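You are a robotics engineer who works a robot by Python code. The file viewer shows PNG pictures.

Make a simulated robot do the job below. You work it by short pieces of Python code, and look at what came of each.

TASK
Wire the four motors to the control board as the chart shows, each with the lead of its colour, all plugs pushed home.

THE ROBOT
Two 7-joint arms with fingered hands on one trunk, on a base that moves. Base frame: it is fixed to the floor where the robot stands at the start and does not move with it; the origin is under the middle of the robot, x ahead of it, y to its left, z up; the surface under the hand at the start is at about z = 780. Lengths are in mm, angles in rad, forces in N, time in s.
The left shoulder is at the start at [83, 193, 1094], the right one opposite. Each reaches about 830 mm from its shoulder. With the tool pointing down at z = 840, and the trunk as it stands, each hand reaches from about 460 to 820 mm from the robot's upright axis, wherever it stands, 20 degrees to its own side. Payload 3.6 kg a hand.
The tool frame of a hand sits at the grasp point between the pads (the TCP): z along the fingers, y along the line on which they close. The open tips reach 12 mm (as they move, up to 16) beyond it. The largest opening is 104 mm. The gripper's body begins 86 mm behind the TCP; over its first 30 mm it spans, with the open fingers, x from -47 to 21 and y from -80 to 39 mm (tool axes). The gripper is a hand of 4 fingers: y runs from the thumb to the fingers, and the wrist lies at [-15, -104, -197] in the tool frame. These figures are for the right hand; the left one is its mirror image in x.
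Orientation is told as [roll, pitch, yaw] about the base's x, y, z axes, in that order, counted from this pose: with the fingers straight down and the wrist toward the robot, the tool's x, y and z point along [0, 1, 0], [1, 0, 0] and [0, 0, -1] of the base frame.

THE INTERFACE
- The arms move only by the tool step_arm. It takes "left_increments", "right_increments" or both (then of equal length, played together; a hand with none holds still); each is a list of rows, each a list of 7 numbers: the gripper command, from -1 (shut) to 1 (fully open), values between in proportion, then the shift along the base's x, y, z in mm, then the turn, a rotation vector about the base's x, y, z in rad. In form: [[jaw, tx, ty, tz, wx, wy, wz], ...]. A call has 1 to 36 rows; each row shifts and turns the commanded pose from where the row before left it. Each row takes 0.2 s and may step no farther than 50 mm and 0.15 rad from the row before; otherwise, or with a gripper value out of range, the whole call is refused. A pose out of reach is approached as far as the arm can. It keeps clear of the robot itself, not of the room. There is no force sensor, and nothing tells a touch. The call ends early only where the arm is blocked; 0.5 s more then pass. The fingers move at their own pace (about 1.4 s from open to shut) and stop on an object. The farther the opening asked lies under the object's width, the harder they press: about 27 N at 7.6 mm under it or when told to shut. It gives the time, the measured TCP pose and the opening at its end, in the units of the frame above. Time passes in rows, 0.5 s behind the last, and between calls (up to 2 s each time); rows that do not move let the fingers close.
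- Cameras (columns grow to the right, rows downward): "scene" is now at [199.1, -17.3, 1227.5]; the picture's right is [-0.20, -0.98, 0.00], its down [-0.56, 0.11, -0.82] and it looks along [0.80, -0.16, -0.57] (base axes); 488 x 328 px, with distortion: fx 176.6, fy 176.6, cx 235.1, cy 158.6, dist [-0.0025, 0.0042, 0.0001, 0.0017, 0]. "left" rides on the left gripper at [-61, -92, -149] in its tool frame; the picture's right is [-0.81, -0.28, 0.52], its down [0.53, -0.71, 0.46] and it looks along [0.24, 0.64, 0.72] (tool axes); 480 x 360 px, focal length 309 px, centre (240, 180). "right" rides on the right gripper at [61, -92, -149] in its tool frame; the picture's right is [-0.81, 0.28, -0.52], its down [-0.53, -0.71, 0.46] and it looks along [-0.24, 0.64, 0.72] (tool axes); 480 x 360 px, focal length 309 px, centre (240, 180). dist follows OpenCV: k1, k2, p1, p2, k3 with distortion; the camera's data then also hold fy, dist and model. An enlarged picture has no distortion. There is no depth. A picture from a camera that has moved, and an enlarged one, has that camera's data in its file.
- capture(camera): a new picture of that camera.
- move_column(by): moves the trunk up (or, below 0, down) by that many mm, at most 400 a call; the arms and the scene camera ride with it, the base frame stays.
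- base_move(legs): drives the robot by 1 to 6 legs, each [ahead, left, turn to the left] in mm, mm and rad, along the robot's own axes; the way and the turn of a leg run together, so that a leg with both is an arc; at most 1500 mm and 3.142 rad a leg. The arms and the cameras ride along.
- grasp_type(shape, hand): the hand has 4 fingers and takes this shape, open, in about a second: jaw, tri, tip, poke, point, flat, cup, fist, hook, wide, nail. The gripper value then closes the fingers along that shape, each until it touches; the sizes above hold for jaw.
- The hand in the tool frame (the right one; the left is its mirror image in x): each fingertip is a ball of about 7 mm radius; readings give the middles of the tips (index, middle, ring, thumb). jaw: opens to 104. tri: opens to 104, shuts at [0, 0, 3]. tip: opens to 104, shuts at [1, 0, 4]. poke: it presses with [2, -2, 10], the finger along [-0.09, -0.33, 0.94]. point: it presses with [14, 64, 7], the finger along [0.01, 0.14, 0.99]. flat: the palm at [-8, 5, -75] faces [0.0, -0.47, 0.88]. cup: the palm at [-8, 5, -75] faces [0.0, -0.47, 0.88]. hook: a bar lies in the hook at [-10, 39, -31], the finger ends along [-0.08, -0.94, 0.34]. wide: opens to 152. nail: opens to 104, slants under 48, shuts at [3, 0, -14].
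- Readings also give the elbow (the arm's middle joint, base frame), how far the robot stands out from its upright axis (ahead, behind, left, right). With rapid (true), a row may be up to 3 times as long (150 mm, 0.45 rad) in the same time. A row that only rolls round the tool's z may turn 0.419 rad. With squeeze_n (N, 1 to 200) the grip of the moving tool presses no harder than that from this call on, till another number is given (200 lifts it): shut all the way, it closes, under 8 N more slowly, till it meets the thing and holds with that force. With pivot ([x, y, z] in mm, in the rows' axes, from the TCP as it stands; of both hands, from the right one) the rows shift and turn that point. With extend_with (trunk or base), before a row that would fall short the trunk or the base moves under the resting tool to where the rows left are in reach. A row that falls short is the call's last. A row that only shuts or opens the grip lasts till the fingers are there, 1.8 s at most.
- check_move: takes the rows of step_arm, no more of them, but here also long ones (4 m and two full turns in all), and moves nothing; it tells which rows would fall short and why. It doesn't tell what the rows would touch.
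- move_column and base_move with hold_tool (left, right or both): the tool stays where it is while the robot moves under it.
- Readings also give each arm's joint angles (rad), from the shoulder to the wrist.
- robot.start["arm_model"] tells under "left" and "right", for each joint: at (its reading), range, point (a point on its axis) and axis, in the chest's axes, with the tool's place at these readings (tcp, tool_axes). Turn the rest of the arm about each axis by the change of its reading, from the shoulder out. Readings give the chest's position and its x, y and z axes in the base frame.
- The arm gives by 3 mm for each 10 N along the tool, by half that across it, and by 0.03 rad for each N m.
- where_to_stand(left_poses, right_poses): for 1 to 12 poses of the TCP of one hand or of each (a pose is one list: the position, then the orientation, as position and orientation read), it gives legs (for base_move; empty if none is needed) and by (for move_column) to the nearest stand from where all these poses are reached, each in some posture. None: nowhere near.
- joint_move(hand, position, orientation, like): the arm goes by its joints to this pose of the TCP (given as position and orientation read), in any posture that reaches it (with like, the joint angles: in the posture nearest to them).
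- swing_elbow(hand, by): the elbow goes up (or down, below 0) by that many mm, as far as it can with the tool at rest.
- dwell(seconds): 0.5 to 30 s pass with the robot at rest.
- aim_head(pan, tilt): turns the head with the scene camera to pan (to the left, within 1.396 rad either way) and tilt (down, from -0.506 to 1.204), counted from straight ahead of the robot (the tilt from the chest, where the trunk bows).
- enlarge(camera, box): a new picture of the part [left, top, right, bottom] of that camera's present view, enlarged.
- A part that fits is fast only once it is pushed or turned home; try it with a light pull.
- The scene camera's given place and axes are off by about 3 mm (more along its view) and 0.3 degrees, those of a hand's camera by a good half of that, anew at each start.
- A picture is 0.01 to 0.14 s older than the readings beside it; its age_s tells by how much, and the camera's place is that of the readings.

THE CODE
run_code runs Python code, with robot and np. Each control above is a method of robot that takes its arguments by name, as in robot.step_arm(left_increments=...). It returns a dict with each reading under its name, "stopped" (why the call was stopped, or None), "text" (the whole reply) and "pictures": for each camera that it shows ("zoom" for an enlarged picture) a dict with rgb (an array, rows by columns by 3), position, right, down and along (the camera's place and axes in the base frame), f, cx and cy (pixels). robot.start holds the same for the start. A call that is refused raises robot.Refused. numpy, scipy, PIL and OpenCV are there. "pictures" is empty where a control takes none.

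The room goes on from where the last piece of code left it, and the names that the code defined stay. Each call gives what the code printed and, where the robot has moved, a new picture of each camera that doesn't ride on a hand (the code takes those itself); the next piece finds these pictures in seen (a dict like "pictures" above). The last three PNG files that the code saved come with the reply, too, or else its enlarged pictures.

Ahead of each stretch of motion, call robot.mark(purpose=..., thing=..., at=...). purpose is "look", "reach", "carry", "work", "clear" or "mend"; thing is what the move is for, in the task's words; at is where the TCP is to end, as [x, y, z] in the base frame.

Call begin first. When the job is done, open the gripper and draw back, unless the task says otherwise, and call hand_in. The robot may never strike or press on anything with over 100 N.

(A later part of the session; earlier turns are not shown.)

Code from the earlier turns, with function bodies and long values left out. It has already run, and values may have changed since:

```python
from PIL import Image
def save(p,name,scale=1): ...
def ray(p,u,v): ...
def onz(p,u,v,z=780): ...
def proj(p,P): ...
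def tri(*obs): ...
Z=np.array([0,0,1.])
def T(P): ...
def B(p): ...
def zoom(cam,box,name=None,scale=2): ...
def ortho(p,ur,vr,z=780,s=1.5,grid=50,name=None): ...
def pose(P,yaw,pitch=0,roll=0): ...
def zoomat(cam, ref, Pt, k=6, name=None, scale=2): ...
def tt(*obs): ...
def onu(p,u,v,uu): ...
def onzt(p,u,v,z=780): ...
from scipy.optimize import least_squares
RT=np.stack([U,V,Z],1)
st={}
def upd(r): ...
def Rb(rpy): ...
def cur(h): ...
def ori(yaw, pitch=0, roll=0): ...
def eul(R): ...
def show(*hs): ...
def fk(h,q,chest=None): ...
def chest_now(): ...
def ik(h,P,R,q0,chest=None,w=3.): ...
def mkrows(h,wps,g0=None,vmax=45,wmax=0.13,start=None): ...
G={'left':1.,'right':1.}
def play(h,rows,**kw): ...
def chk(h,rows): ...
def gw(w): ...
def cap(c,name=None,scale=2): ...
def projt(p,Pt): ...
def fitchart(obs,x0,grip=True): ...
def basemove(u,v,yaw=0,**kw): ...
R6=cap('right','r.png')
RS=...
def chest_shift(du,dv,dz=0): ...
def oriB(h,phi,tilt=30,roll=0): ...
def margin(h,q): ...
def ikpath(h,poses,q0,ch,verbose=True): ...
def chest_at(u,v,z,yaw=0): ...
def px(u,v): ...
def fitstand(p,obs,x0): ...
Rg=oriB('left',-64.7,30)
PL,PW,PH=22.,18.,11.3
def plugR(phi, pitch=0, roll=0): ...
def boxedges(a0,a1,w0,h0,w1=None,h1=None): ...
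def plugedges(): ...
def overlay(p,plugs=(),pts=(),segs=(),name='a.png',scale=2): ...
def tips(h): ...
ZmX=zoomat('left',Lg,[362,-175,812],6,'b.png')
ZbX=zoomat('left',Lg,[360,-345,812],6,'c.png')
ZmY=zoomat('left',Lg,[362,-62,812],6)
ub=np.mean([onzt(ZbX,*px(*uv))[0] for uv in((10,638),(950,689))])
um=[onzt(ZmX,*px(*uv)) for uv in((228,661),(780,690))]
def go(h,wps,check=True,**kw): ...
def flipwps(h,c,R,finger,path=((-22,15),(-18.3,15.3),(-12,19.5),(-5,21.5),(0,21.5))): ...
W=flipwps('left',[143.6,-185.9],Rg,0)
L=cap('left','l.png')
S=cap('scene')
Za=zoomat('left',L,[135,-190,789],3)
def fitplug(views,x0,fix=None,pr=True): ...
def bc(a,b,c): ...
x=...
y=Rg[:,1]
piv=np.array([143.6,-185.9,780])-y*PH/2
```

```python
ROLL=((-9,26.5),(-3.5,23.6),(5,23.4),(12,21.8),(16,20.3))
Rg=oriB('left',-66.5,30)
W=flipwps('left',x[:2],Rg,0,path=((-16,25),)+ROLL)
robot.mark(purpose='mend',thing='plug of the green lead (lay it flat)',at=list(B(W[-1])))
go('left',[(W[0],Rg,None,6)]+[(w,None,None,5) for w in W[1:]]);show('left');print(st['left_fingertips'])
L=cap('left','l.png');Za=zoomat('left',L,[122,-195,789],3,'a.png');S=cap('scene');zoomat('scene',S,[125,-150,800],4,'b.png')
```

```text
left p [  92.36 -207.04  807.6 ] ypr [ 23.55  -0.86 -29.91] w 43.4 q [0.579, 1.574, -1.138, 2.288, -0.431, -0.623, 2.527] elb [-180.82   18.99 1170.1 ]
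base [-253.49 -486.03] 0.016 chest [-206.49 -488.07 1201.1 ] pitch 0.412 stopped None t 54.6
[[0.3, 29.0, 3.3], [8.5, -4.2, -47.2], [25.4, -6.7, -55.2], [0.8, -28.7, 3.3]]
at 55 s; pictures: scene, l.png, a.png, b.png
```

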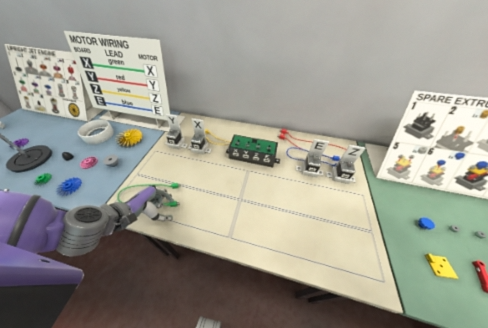

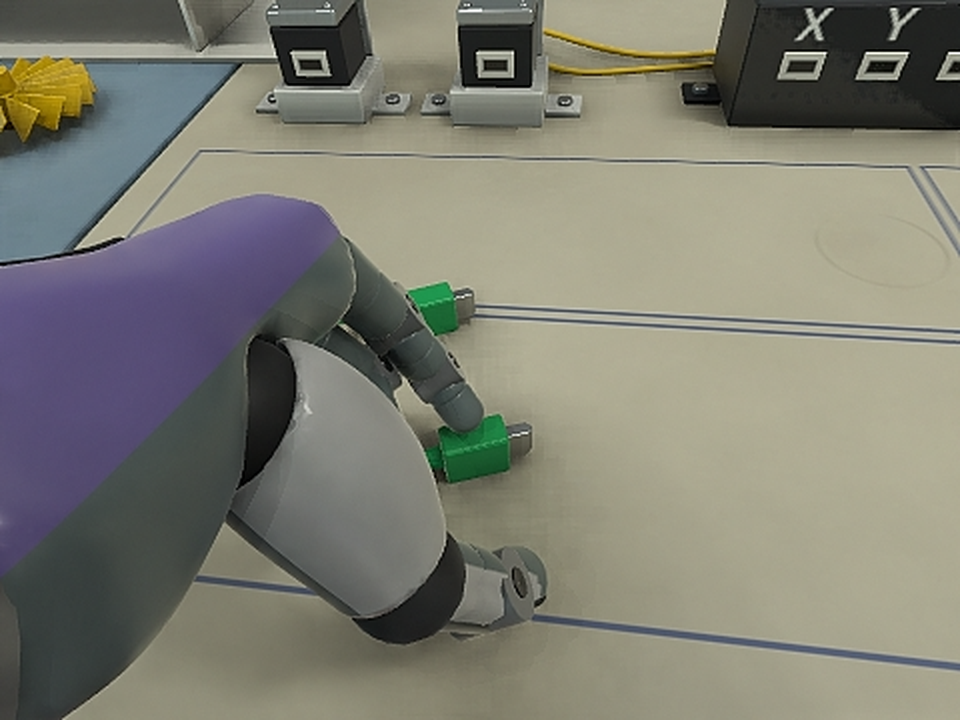

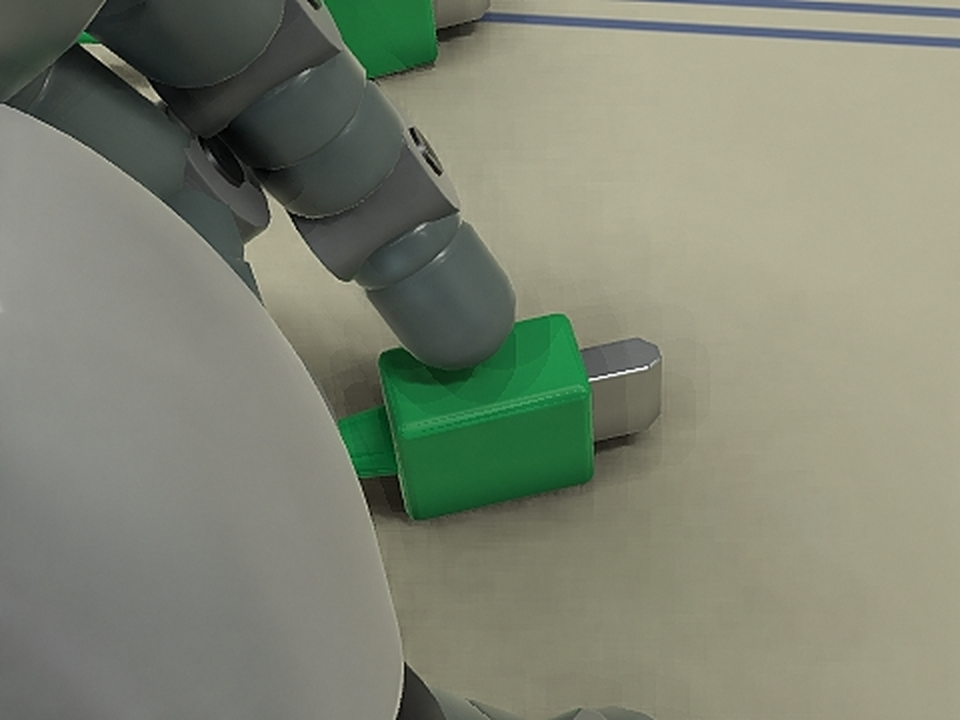

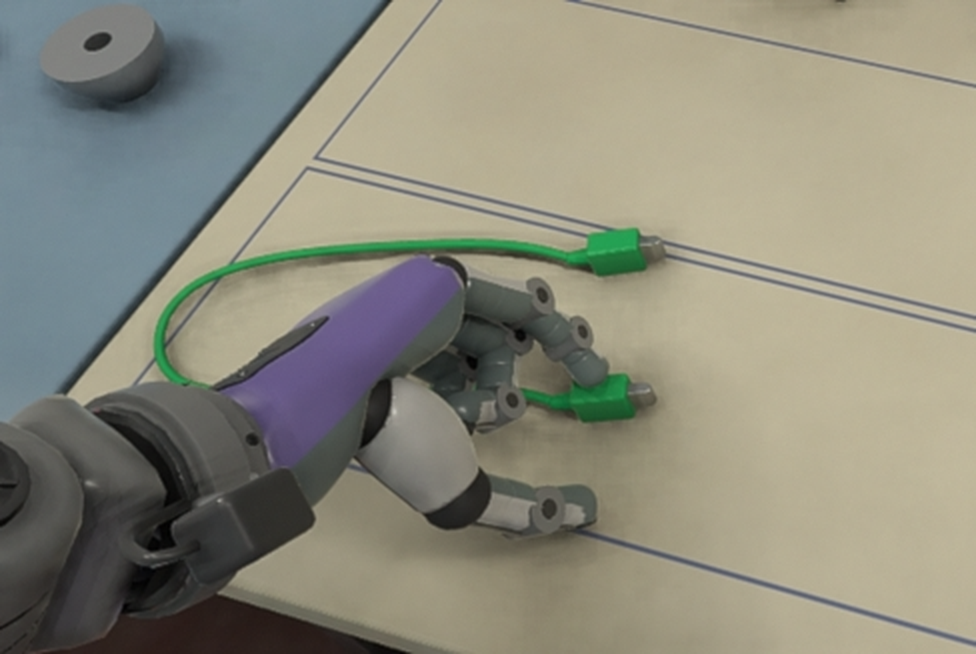

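```python
x2=fitplug([(Za,[(bc(-1,1,-1),(377,351)),(bc(1,1,-1),(568,310)),(bc(1,1,1),(593,394)),(bc(-1,1,1),(400,438)),(bc(-1,-1,1),(410,523)),(bc(1,-1,1),(596,481))])],[115,-195,789,-68,0,90],{2:789,4:0,5:(90,.05)})
y=Rg[:,1];piv=np.array([x2[0],x2[1],780])-y*PH/2
print('tip rel pivot',(tips('left')[0]-piv)@-y,tips('left')[0][2]-780,'plug moved',(x2[:3]-x[:3])@-y,'cmd',W[-1],'is',cur('left')[0])
overlay(Za,[(x2[:3],plugR(*x2[3:]))],[tips('left')[0],tips('left')[3]])
```

```text
fit [ 113.9  -196.85  789.    -69.14    0.     90.57] maxres 0.32
tip rel pivot -10.875724487274843 25.025219724881936 plug moved 21.829309467158854 cmd [  89.07 -207.26  804.84] is [  92.36 -207.04  807.6 ]
at 55 s; pictures: a.png
```

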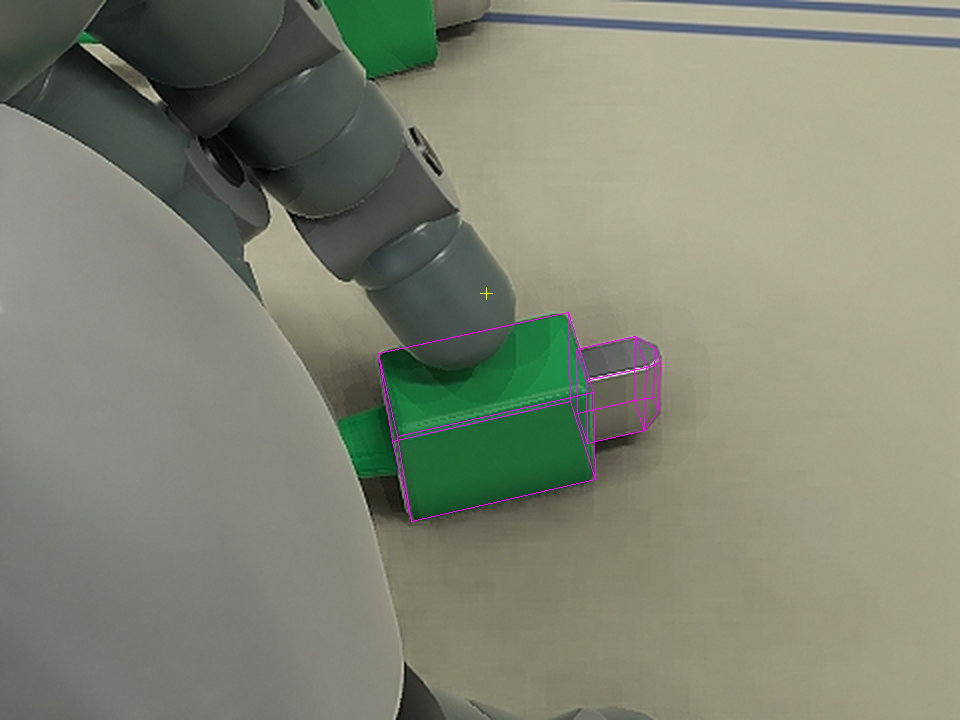

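```python
def rel(h,steps,g=None,**kw):
    rows=[[float(G[h] if g is None else g)]+list(map(float,RT@np.array(s,float)))+[0.,0.,0.] for s in steps]
    return play(h,rows,**kw)
y=Rg[:,1]
robot.mark(purpose='mend',thing='plug of the green lead (lay it flat)',at=list(B(cur('left')[0]+y*22)))
rel('left',[y*4+Z*1.5,y*4+Z*.7,y*4,y*4-Z*.5,y*4-Z*1.,y*4-Z*.7]);show('left');print(st['left_fingertips'])
L=cap('left','l.png');Za=zoomat('left',L,[130,-192,789],3,'a.png');S=cap('scene');zoomat('scene',S,[125,-150,800],4,'b.png')
```

```text
left p [ 110.93 -197.88  805.5 ] ypr [ 23.55   0.   -29.91] w 41.0 q [0.613, 1.546, -1.1, 2.225, -0.309, -0.56, 2.435] elb [-174.81   12.71 1161.7 ]
base [-253.49 -486.03] 0.016 chest [-206.31 -487.99 1201.1 ] pitch 0.413 stopped None t 56.1
[[-0.1, 27.0, 3.6], [8.5, -4.2, -47.2], [25.4, -6.7, -55.2], [0.8, -28.7, 3.3]]
at 58 s; pictures: scene, l.png, a.png, b.png
```

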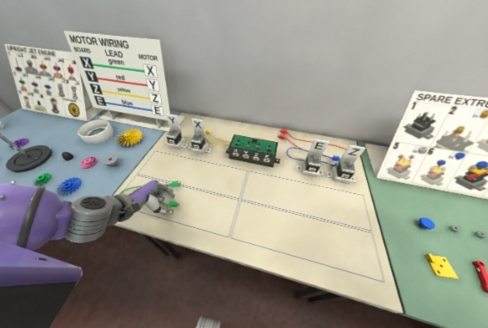

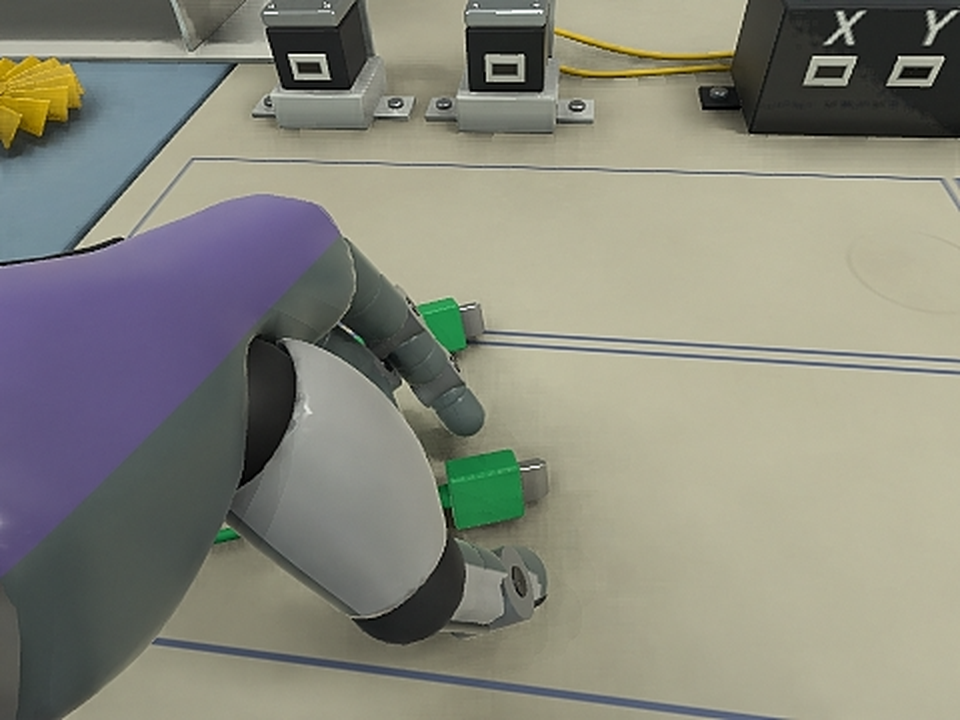

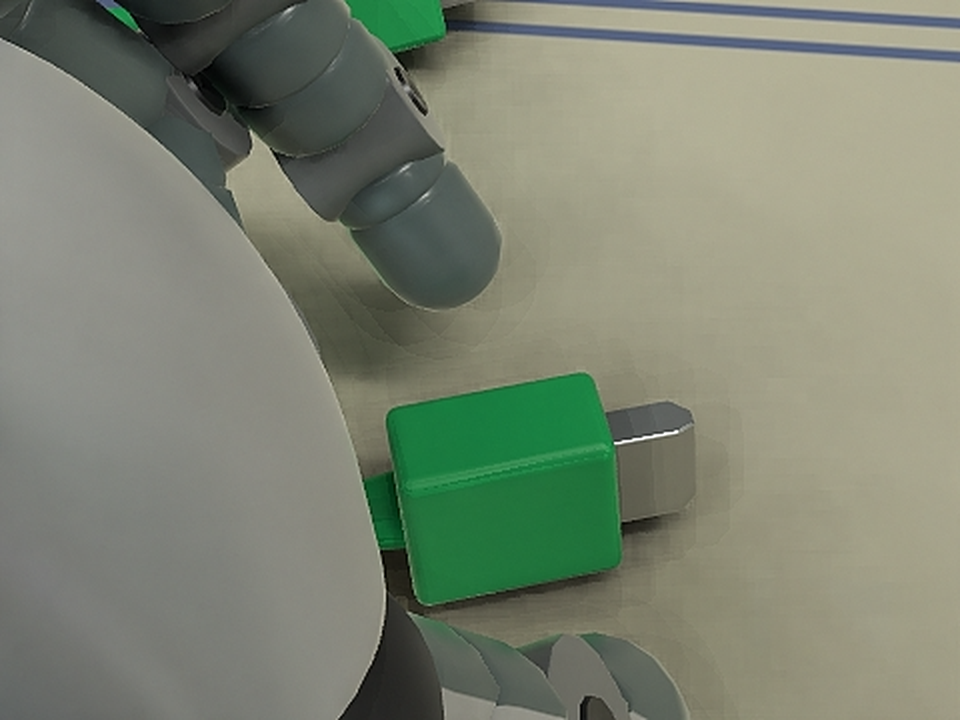

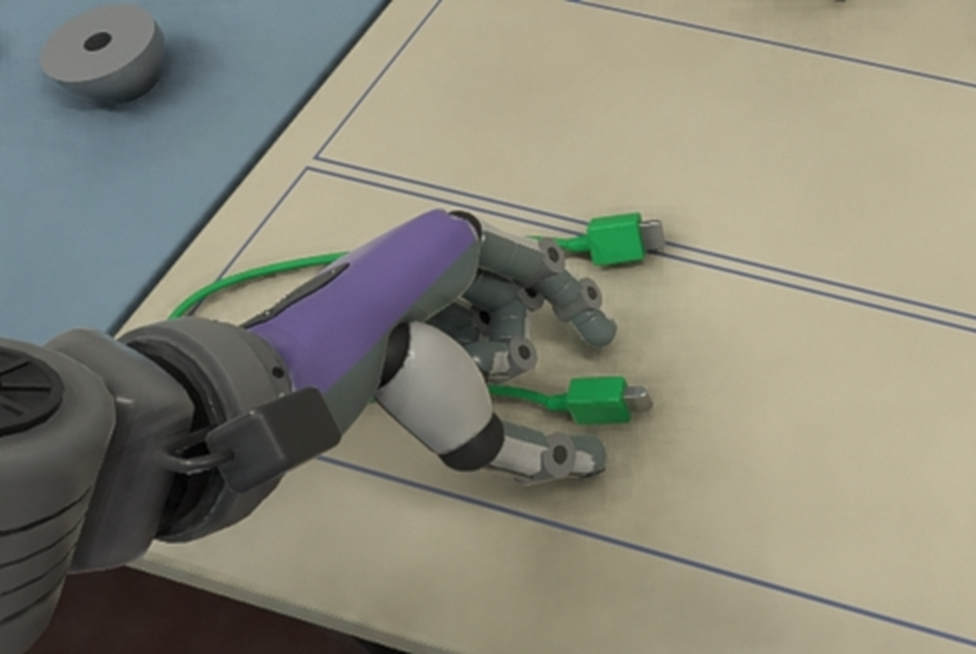

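```python
x3=fitplug([(Za,[(bc(-1,1,-1),(384,408)),(bc(1,1,-1),(591,369)),(bc(1,1,1),(616,451)),(bc(-1,1,1),(405,494)),(bc(-1,-1,1),(420,610)),(bc(1,-1,1),(624,567))])],[115,-195,789,-68,0,70],{2:(790,.5),4:(0,.2)})
Za2=zoomat('left',L,[130,-192,789],3)
overlay(Za2,[(x3[:3],plugR(*x3[3:]))],[tips('left')[0],tips('left')[3]])
zoomat('scene',S,[150,-180,790],6,'b.png');zoomat('left',L,[180,-168,790],5,'c.png')
```

```text
fit [ 113.62 -196.9   790.22  -70.74    0.63   77.52] maxres 0.42
at 58 s; pictures: a.png, b.png, c.png
```

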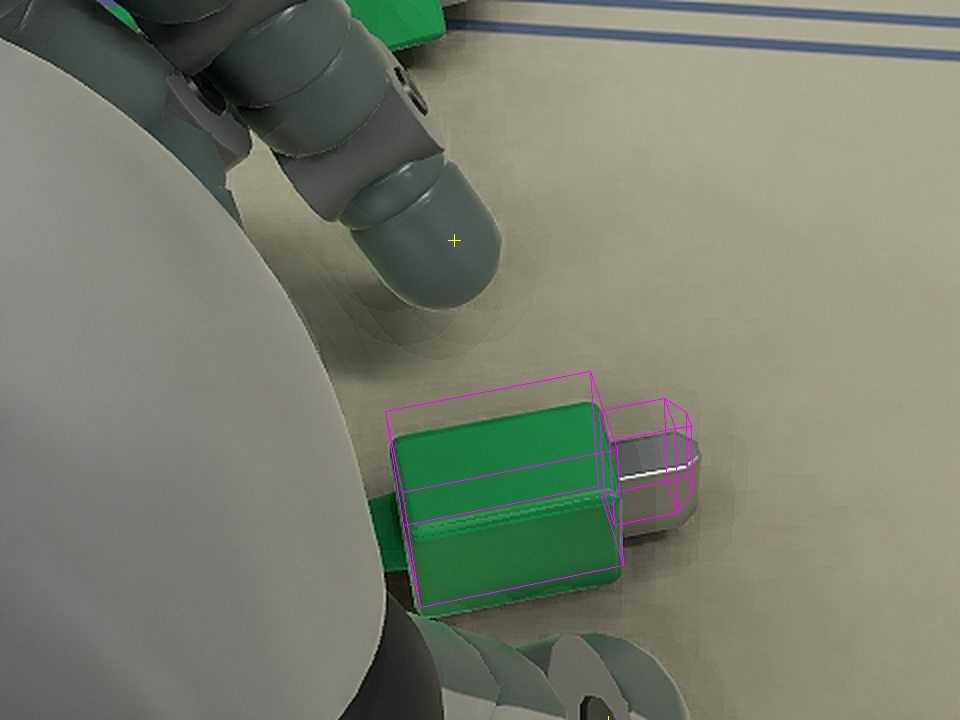

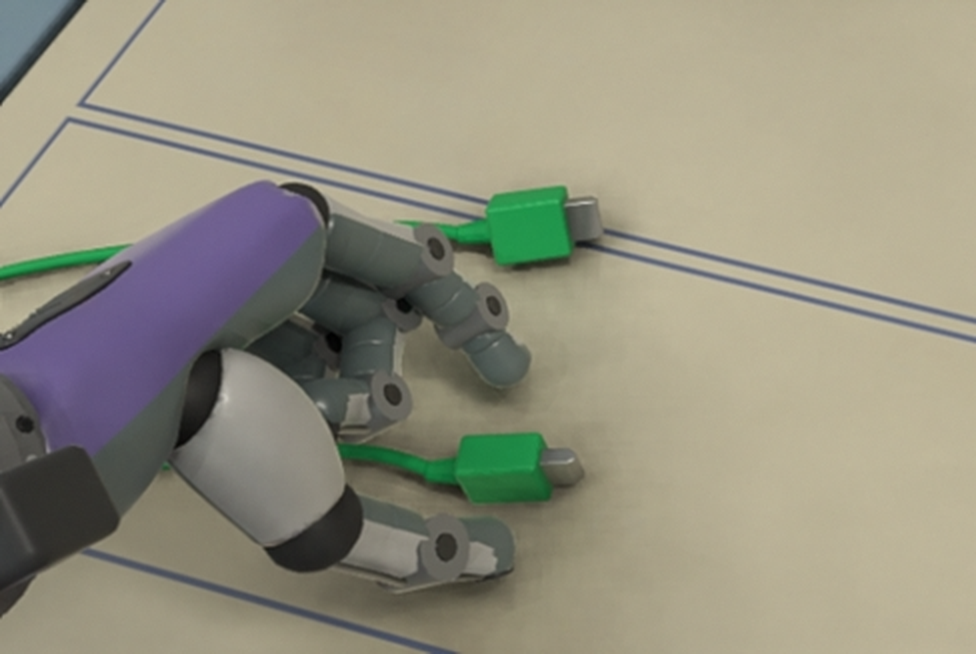

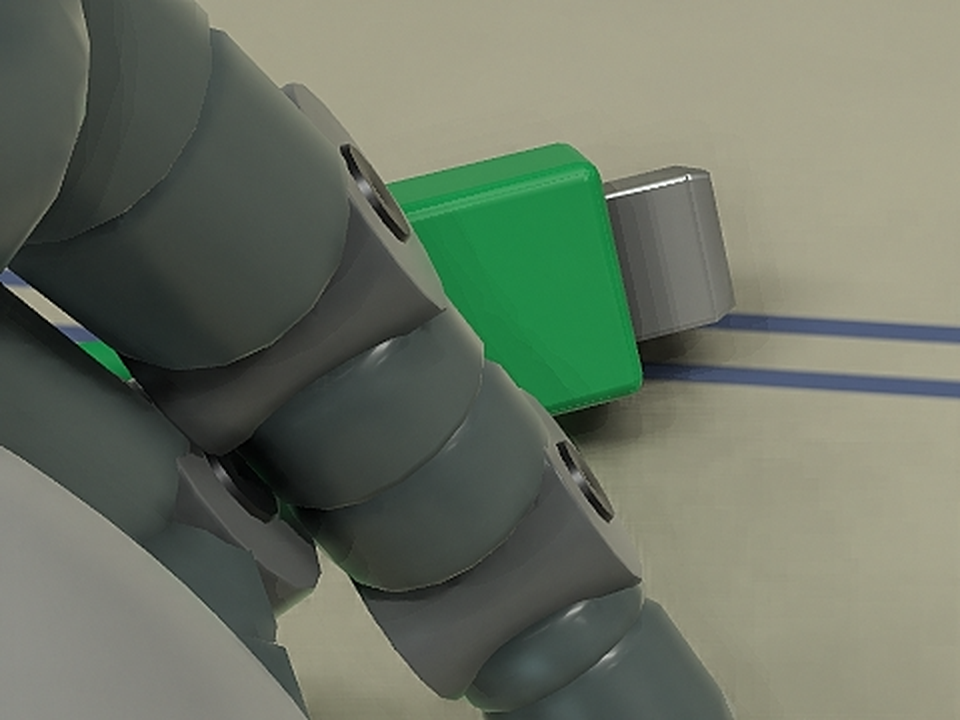

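```python
ims=[]
for i in range(6):
    r=robot.enlarge(camera='scene',box=[135,170,217,225]);ims.append(r['pictures']['zoom']['rgb']);print(r.get('time_s'),r['text'][:80])
Image.fromarray(np.vstack([np.hstack(ims[:3]),np.hstack(ims[3:])])).save('a.png')
zoomat('scene',S,[125,-100,790],2.5,'b.png');cap('left','l.png')
```

```text
None 5.92 times; it has an f, cx and cy of its own
None 5.92 times; it has an f, cx and cy of its own
None 5.92 times; it has an f, cx and cy of its own
None 5.92 times; it has an f, cx and cy of its own
None 5.92 times; it has an f, cx and cy of its own
None 5.92 times; it has an f, cx and cy of its own
at 58 s; pictures: a.png, b.png, l.png
```

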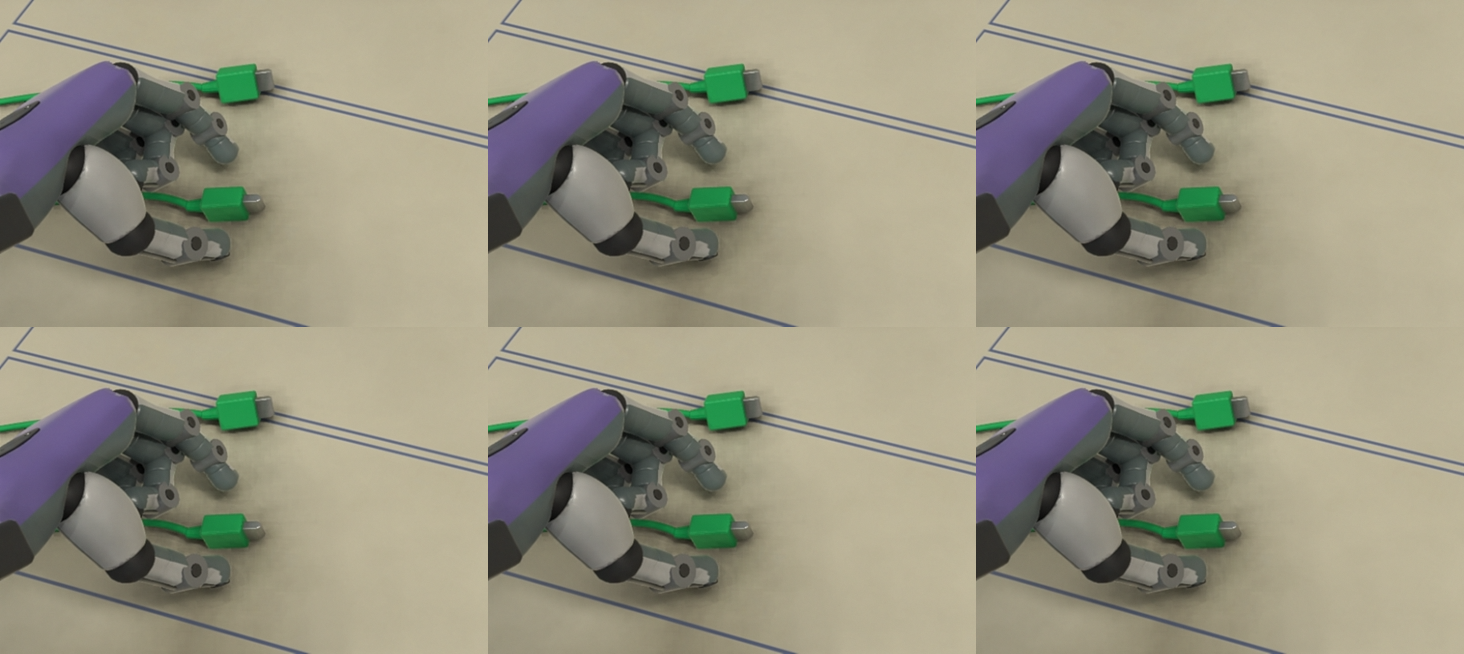

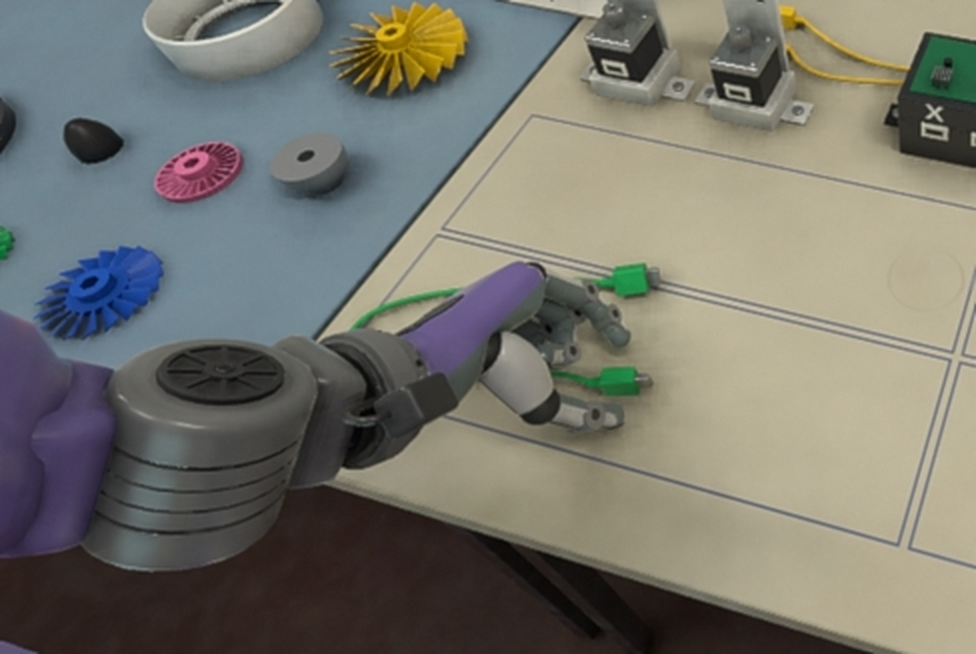

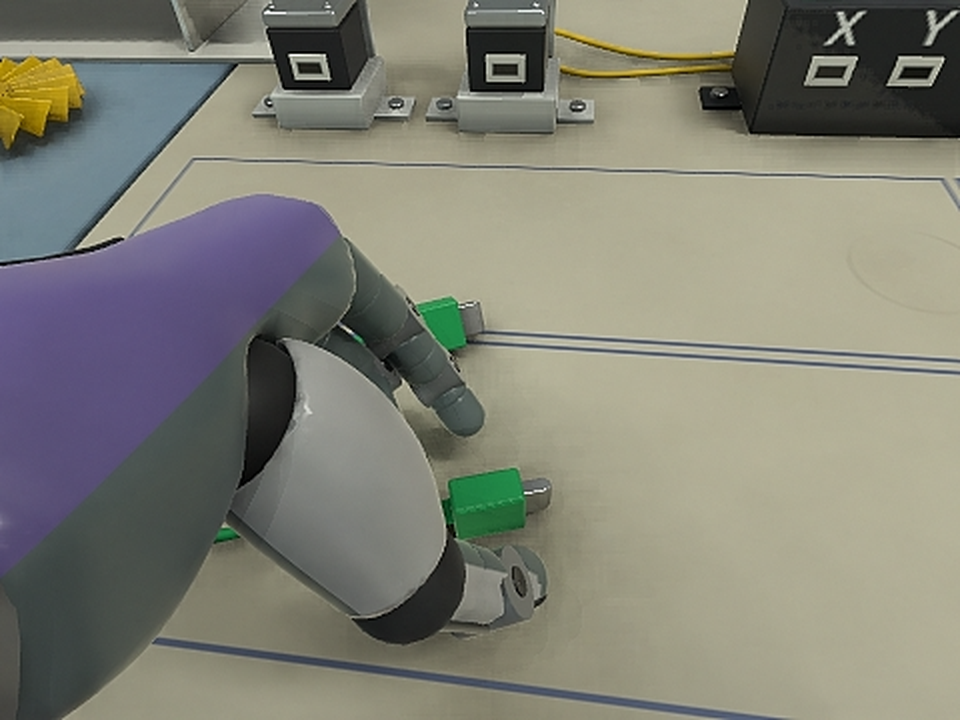

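```python
ims=[]
for i in range(3):
    upd(robot.dwell(seconds=2));r=robot.enlarge(camera='scene',box=[135,170,217,225]);ims.append(r['pictures']['zoom']['rgb'])
Image.fromarray(np.hstack(ims)).save('a.png')
Za=zoomat('left',L,[130,-192,789],3,'b.png');Zb=zoomat('left',L,[180,-168,790],5,'c.png')
```

```text
at 64 s; pictures: scene, a.png, b.png, c.png
```

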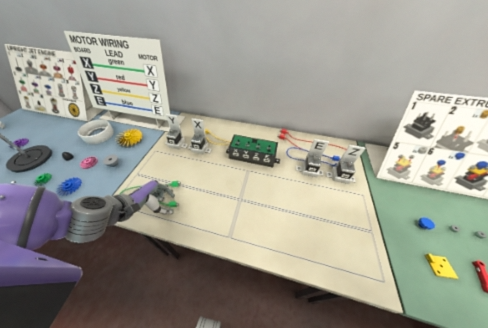

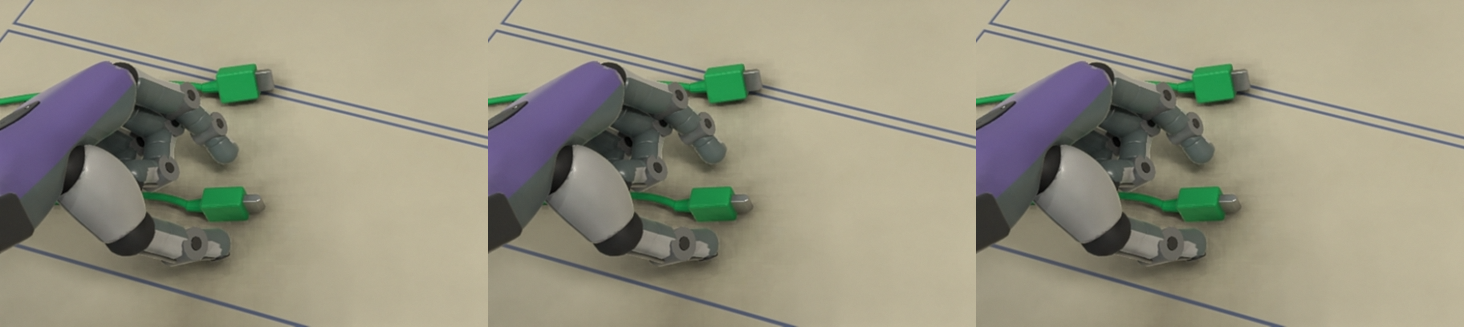

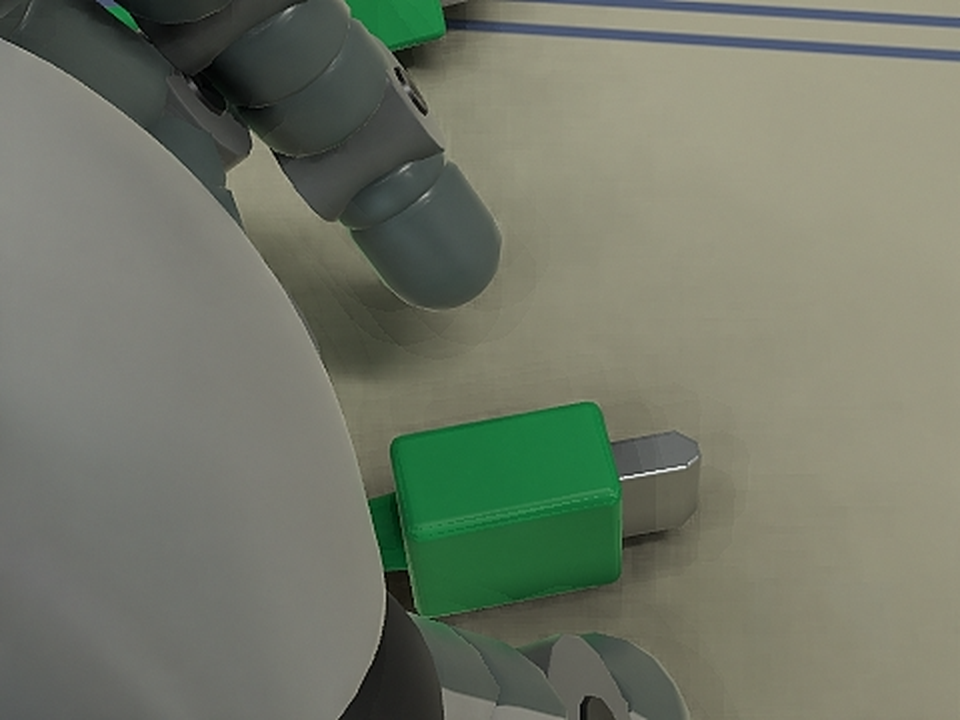

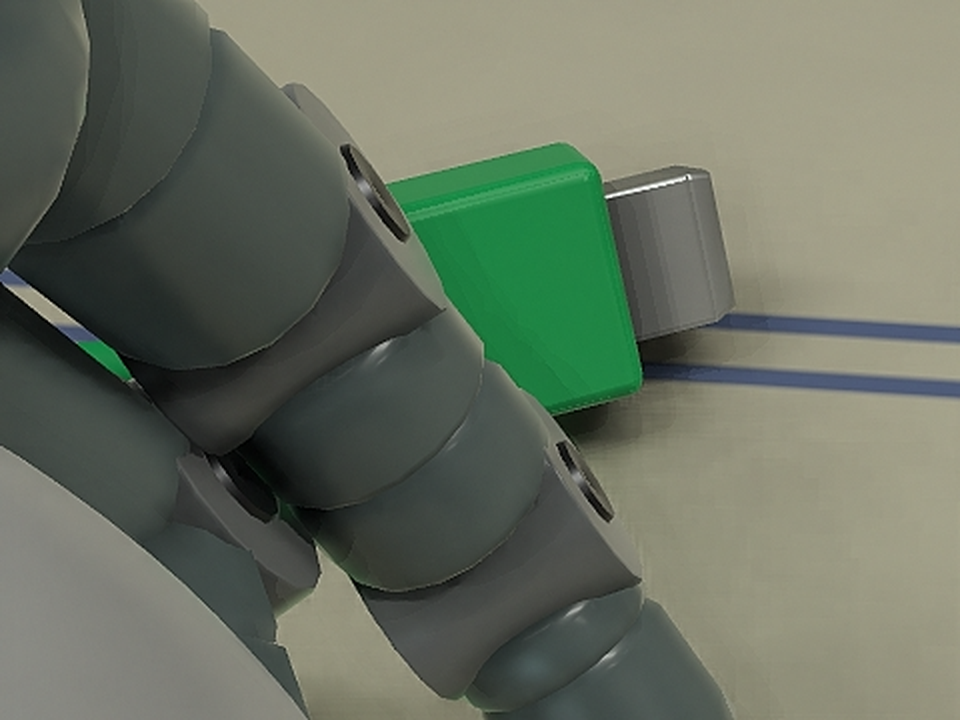

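```python
x4=fitplug([(Za,[(bc(-1,1,-1),(388,437)),(bc(1,1,-1),(598,398)),(bc(1,1,1),(624,499)),(bc(-1,1,1),(409,542)),(bc(-1,-1,1),(420,619)),(bc(1,-1,1),(623,580))])],[115,-195,789,-68,0,90],{2:(789,.5),4:(0,.2)})
Zs=zoomat('scene',S,[150,-180,790],6)
x5=fitplug([(Zb,[(bc(1,1,-1),(570,139)),(bc(1,1,1),(601,168)),(bc(1,-1,1),(646,392))]),(Zs,[(bc(-1,1,1),(487,202)),(bc(1,1,1),(566,193)),(bc(-1,-1,1),(496,268)),(bc(1,-1,1),(575,258))])],[180,-168,790,-65,0,60],{2:(790.5,1),4:(0,.2)})
overlay(Zb,[(x5[:3],plugR(*x5[3:]))],name='a.png');overlay(Zs,[(x5[:3],plugR(*x5[3:])),(x4[:3],plugR(*x4[3:]))],name='b.png')
zoomat('scene',S,[130,-80,790],6,'c.png')
```

```text
fit [ 111.65 -197.39  789.25  -71.61    0.02   90.49] maxres 0.41
fit [ 185.55 -169.83  788.82  -43.71   15.92   63.41] maxres 4.51
at 64 s; pictures: a.png, b.png, c.png
```

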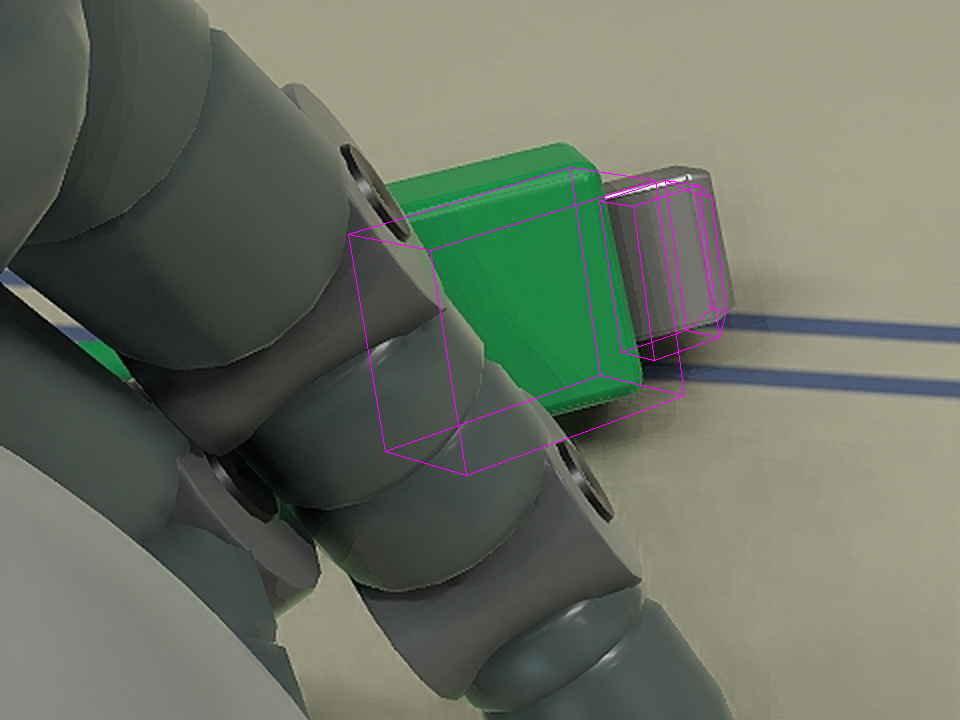

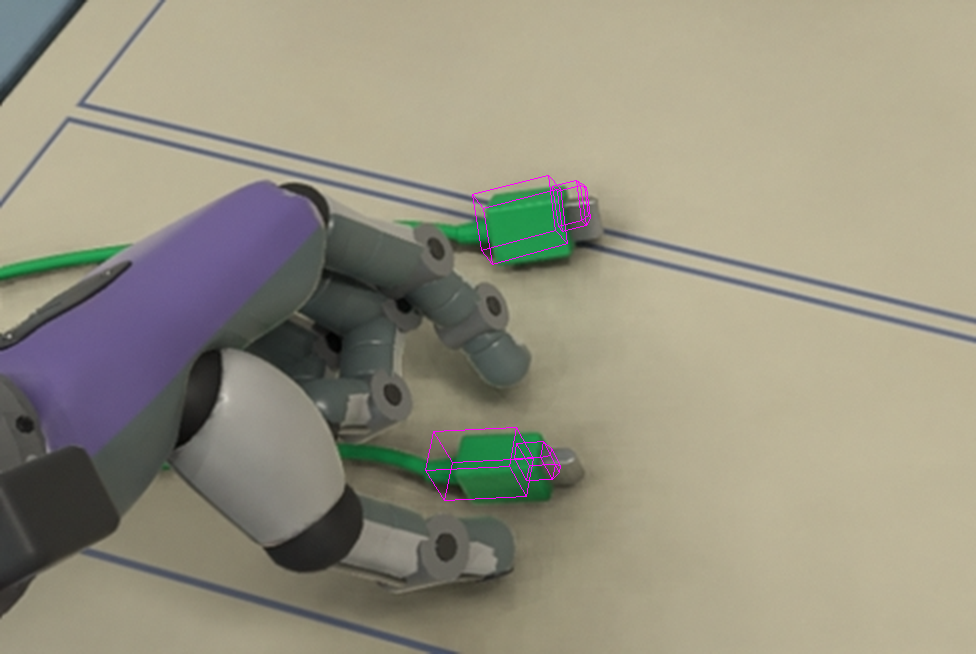

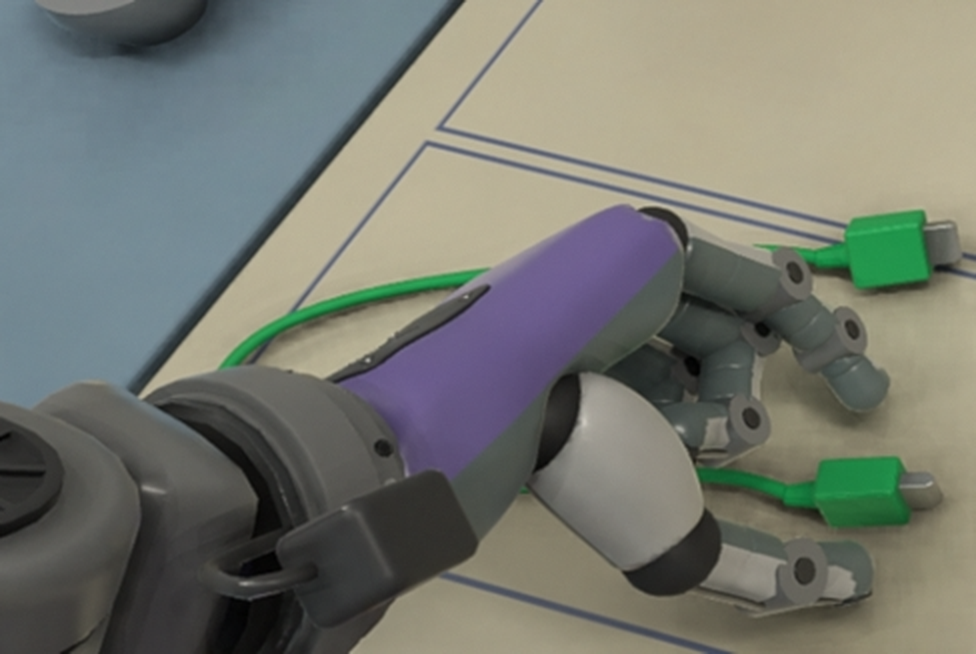

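```python
p,R=cur('left')
def ontool(pic,u,v,h,ax,val,bias=np.zeros(3)):
    p,R=cur(h);o,d=ray(pic,*px(u,v));o=R.T@(T(o)+bias-p);d=R.T@(RT.T@d);return o+d*(val-o[ax])/d[ax]
Zs2=zoomat('scene',S,[140,-175,810],6,'a.png')
# bias of the head camera from plug G2
c=x4[:3]+plugR(*x4[3:])@np.array(bc(1,1,1));print(projt(Zs,c)*2,onzt(Zs,*px(549,457),c[2]),c)
bias=c-onzt(Zs,*px(549,457),c[2]);print('bias',bias)
for n,uv,xx in(('PIP',(436,250),-10),('DIP',(491,307),-8),('tip',(505,363),0),('MCP',(303,205),-8),('mPIP',(404,308),1),('mDIP',(392,396),1),('thumbIP',(447,545),-9),('thumbtip',(492,545),0)):
    print(n,ontool(Zs,*uv,'left',0,xx,bias))
print(st['left_fingertips'])
```

```text
[508.88 465.52] [ 114.79 -218.54  798.2 ] [ 109.69 -209.64  798.2 ]
bias [-5.11  8.9   0.  ]
PIP [-10.    33.24 -37.75]
DIP [ -8.    26.84 -15.72]
tip [ 0.   19.14 -1.64]
MCP [ -8.    27.8  -77.89]
mPIP [  1.    21.16 -36.18]
mDIP [  1.    -4.47 -36.24]
thumbIP [ -9.   -43.51 -22.63]
thumbtip [  0.   -32.8   -0.18]
[[-0.1, 27.0, 3.6], [8.5, -4.2, -47.2], [25.4, -6.7, -55.2], [0.8, -28.7, 3.3]]
at 64 s; pictures: a.png
```

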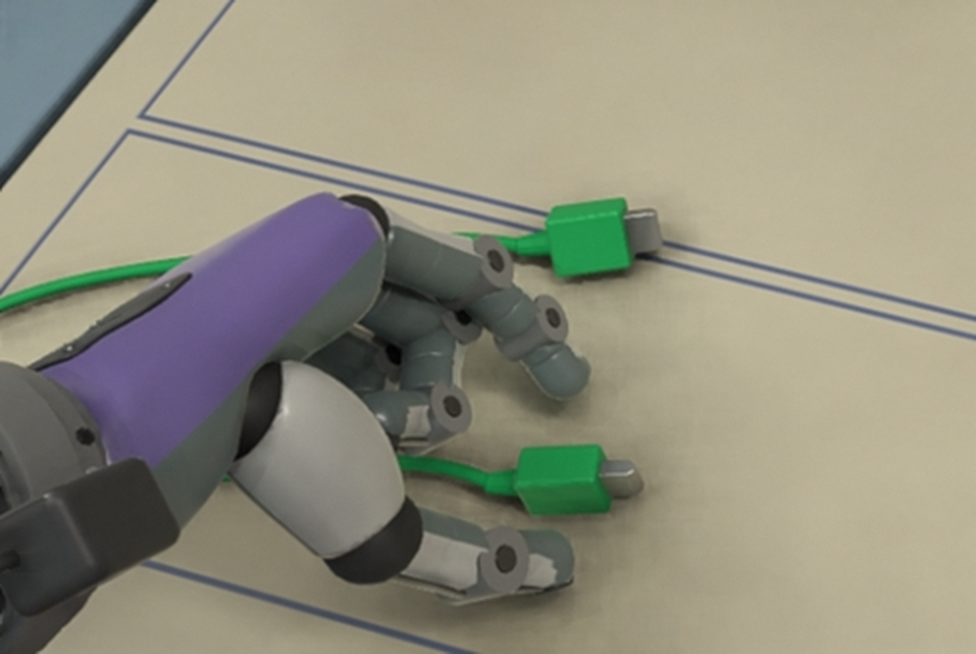

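```python
for uv in((135,44),(196,84),(274,138),(326,173)): print('plate',onu(R6,*px(*uv),407))
for uv in((417,280),(399,322)): print('board top',onu(R6,*px(*uv),362),onu(R6,*px(*uv),432))
def handsph(h,gap=12):
    yi=gap/2+6.5;yt=gap/2+7.5
    S=[(0,yi,3.5,7),(0,yi+4,-5,7),(1,yi+8,-13,8.5),(2,.7*yi+18,-24,8),(3,.4*yi+28,-35,9),(5,.2*yi+29,-55,9),(8,30,-75,13),
       (0,-yt,3,7.5),(0,-yt-5,-8,8),(0,-yt-11,-19,9.5),(0,-.8*yt-21,-37,9),(0,-.6*yt-32,-55,12),(3,-48,-80,20),
       (-9,27,-33,9),(-9,14,-32,8),(-9,1,-33,8.5),(-8.5,-4,-47,7),(-26,25,-40,9),(-26,12,-39,8),(-26,0,-40,8.5),(-25,-7,-55,7),(-32,28,-80,14),(-12,28,-80,13),
       (-12,0,-102,33),(-12,-38,-117,38),(-15,-62,-142,38),(-15,-104,-197,54),(66,-104,-162,27),(35,-90,-158,14)]
    S=np.array(S,float)
    if h=='left':S[:,0]*=-1
    return S
def bodysph(h,P,R,gap=12,pts=None):
    S=handsph(h,gap);C=np.c_[P+S[:,:3]@R.T,S[:,3]]
    if pts is not None:
        ex=[np.r_[pts[5]+(pts[3]-pts[5])*f,r] for f,r in((.15,52),(.35,68),(.55,68),(.78,52),(1,58))]+[np.r_[pts[3]+(pts[1]-pts[3])*f,58] for f in(.25,.5)]
        C=np.vstack([C,ex])
    return C
MV=dict(Y=-64.5,X=-177.1,E=-624.5,Z=-736.5)
BOX={'table':([13,-2000,700],[615,1000,780]),'wall':([622,-2000,0],[700,1000,2000]),'board':([362,-500,780],[434,-316,842]),'sinks':([374,-485,840],[400,-335,853]),
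     'chart':([440,-22,780],[530,398,1125]),'chart2':([412,-1290,780],[600,-858,1090]),'fan':([310,95,780],[418,200,820]),'ring':([280,240,780],[390,350,840])}
for k,v in MV.items():
    BOX['ped'+k]=([357,v-28,780],[414,v+28,805]);BOX['mot'+k]=([361,v-21.5,780],[405,v+21.5,849]);BOX['pul'+k]=([374,v-9,845],[392,v+9,870]);BOX['plate'+k]=([405,v-23,780],[411,v+23,915])
def envclear(C,skip=()):
    out=[]
    for k,(lo,hi) in BOX.items():
        if k in skip:continue
        d=np.linalg.norm(np.maximum(np.maximum(np.array(lo)-C[:,:3],C[:,:3]-np.array(hi)),0),axis=1)-C[:,3]
        out.append((round(float(d.min()),1),k,int(d.argmin())))
    return sorted(out)[:3]
def pairclear(A,Bq):
    d=np.linalg.norm(A[:,None,:3]-Bq[None,:,:3],axis=2)-A[:,None,3]-Bq[None,:,3];i=np.unravel_index(d.argmin(),d.shape);return round(float(d.min()),1),tuple(map(int,i))
def other(h):return 'left' if h=='right' else 'right'
def handover(hB,Hc,phi,rB,sgn,tA=30,tB=35,aA=4.5,aB=-4.):
    hA=other(hB);d=np.array([np.cos(np.radians(phi)),np.sin(np.radians(phi)),0]);Hc=np.array(Hc,float)
    RB=oriB(hB,phi,tB,rB);RA=oriB(hA,phi+180,tA,-(rB+90*sgn))
    return (Hc+aA*d-RA@[0,-.5,3.5],RA),(Hc+aB*d-RB@[0,-.5,3.5],RB)
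ch=chest_now();qL=st['left_joint angles'];qR=st['right_joint angles']
qRp=ikpath('right',[([113,-201,793],oriB('right',108.4,30))],qR,ch)
for Hc,phi,rB,sgn in(([190,-380,930],-70,-15,1),([190,-380,930],-70,-30,1),([190,-380,930],-50,-15,1),([190,-380,930],-70,60,-1),([190,-380,930],-70,30,-1)):
    (PA,RA),(PB,RB)=handover('left',Hc,phi,rB,sgn);print(Hc,phi,rB,sgn)
    qa=ikpath('right',[(PA.round(),RA)],qRp,ch);qb=ikpath('left',[(PB.round(),RB)],qL,ch)
    CA=bodysph('right',PA,RA,11.3,fk('right',qa,ch)[2]);CB=bodysph('left',PB,RB,32,fk('left',qb,ch)[2])
    print('   hands',pairclear(CA,CB),envclear(CA)[0],envclear(CB)[0])
```

```text
plate [407.   -41.23 911.25]
plate [407.   -88.69 913.14]
plate [ 407.   -153.31  913.29]
plate [ 407.   -198.54  914.26]
board top [ 362.   -300.06  917.85] [ 432.   -308.7   847.07]
board top [ 362.   -310.15  864.59] [ 432.   -320.89  782.75]
right [ 113. -201.  793.] q [-1.15  2.57  1.03  2.19  0.23 -0.56  2.22] err 278.4 marg 0.0 elb [  91. -826. 1168.] wr [  81. -567. 1038.]
[190, -380, 930] -70 -15 1
right [ 190. -387.  931.] q [-1.15  2.57  0.69  2.09 -1.28 -1.28  2.61] err 126.5 marg 0.0 elb [  87. -831. 1161.] wr [  70. -625.  958.]
left [ 189. -374.  933.] q [ 1.23  1.07 -1.    2.32  0.81 -1.16  1.8 ] err 0.0 marg 0.19 elb [ -63.  -32. 1082.] wr [  89. -277. 1108.]
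   hands (11.1, (8, 7)) (39.0, 'table', 26) (137.0, 'table', 0)
[190, -380, 930] -70 -30 1
right [ 190. -387.  932.] q [-1.15  2.57  0.76  2.15 -1.04 -1.16  2.6 ] err 86.6 marg 0.0 elb [  88. -830. 1162.] wr [  63. -609.  976.]
left [ 190. -374.  932.] q [ 1.3   1.03 -0.99  2.16  1.16 -1.2   1.69] err 0.0 marg 0.36 elb [ -48.  -38. 1085.] wr [ 134. -261. 1117.]
   hands (11.1, (8, 7)) (89.4, 'table', 26) (131.5, 'table', 0)
[190, -380, 930] -50 -15 1
right [ 192. -387.  931.] q [-1.15  2.57  0.71  1.92 -1.6  -1.14  2.98] err 100.6 marg 0.0 elb [  87. -831. 1161.] wr [ 117. -639.  946.]
left [ 187. -375.  933.] q [ 1.17  0.94 -0.99  2.43  0.55 -1.51  2.2 ] err 0.0 marg 0.09 elb [ -48.  -56. 1049.] wr [  59. -318. 1108.]
   hands (11.1, (8, 7)) (39.0, 'table', 26) (137.0, 'table', 0)
[190, -380, 930] -70 60 -1
right [ 194. -385.  932.] q [-1.15  2.57  1.4   1.86  1.56 -0.86  1.25] err 80.4 marg 0.0 elb [  93. -822. 1178.] wr [ 195. -556. 1126.]
left [ 186. -375.  932.] q [ 0.64  0.92 -1.17  2.22 -1.37 -1.12  2.14] err 0.0 marg 0.29 elb [-144.  -63.  987.] wr [ -31. -320.  918.]
   hands (11.2, (8, 0)) (136.7, 'table', 0) (90.8, 'table', 26)
[190, -380, 930] -70 30 -1
right [ 195. -385.  931.] q [-1.15  2.57  1.39  1.7   2.01 -1.11  1.13] err 162.1 marg 0.0 elb [  93. -822. 1178.] wr [ 237. -578. 1121.]
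left [ 187. -375.  933.] q [ 0.81  1.01 -1.11  2.47 -0.52 -1.16  1.94] err 0.0 marg 0.04 elb [-116.  -44. 1021.] wr [ -13. -314. 1013.]
   hands (11.2, (8, 0)) (112.6, 'board', 21) (131.4, 'table', 7)
at 64 s; pictures: none, as the robot has not moved
```

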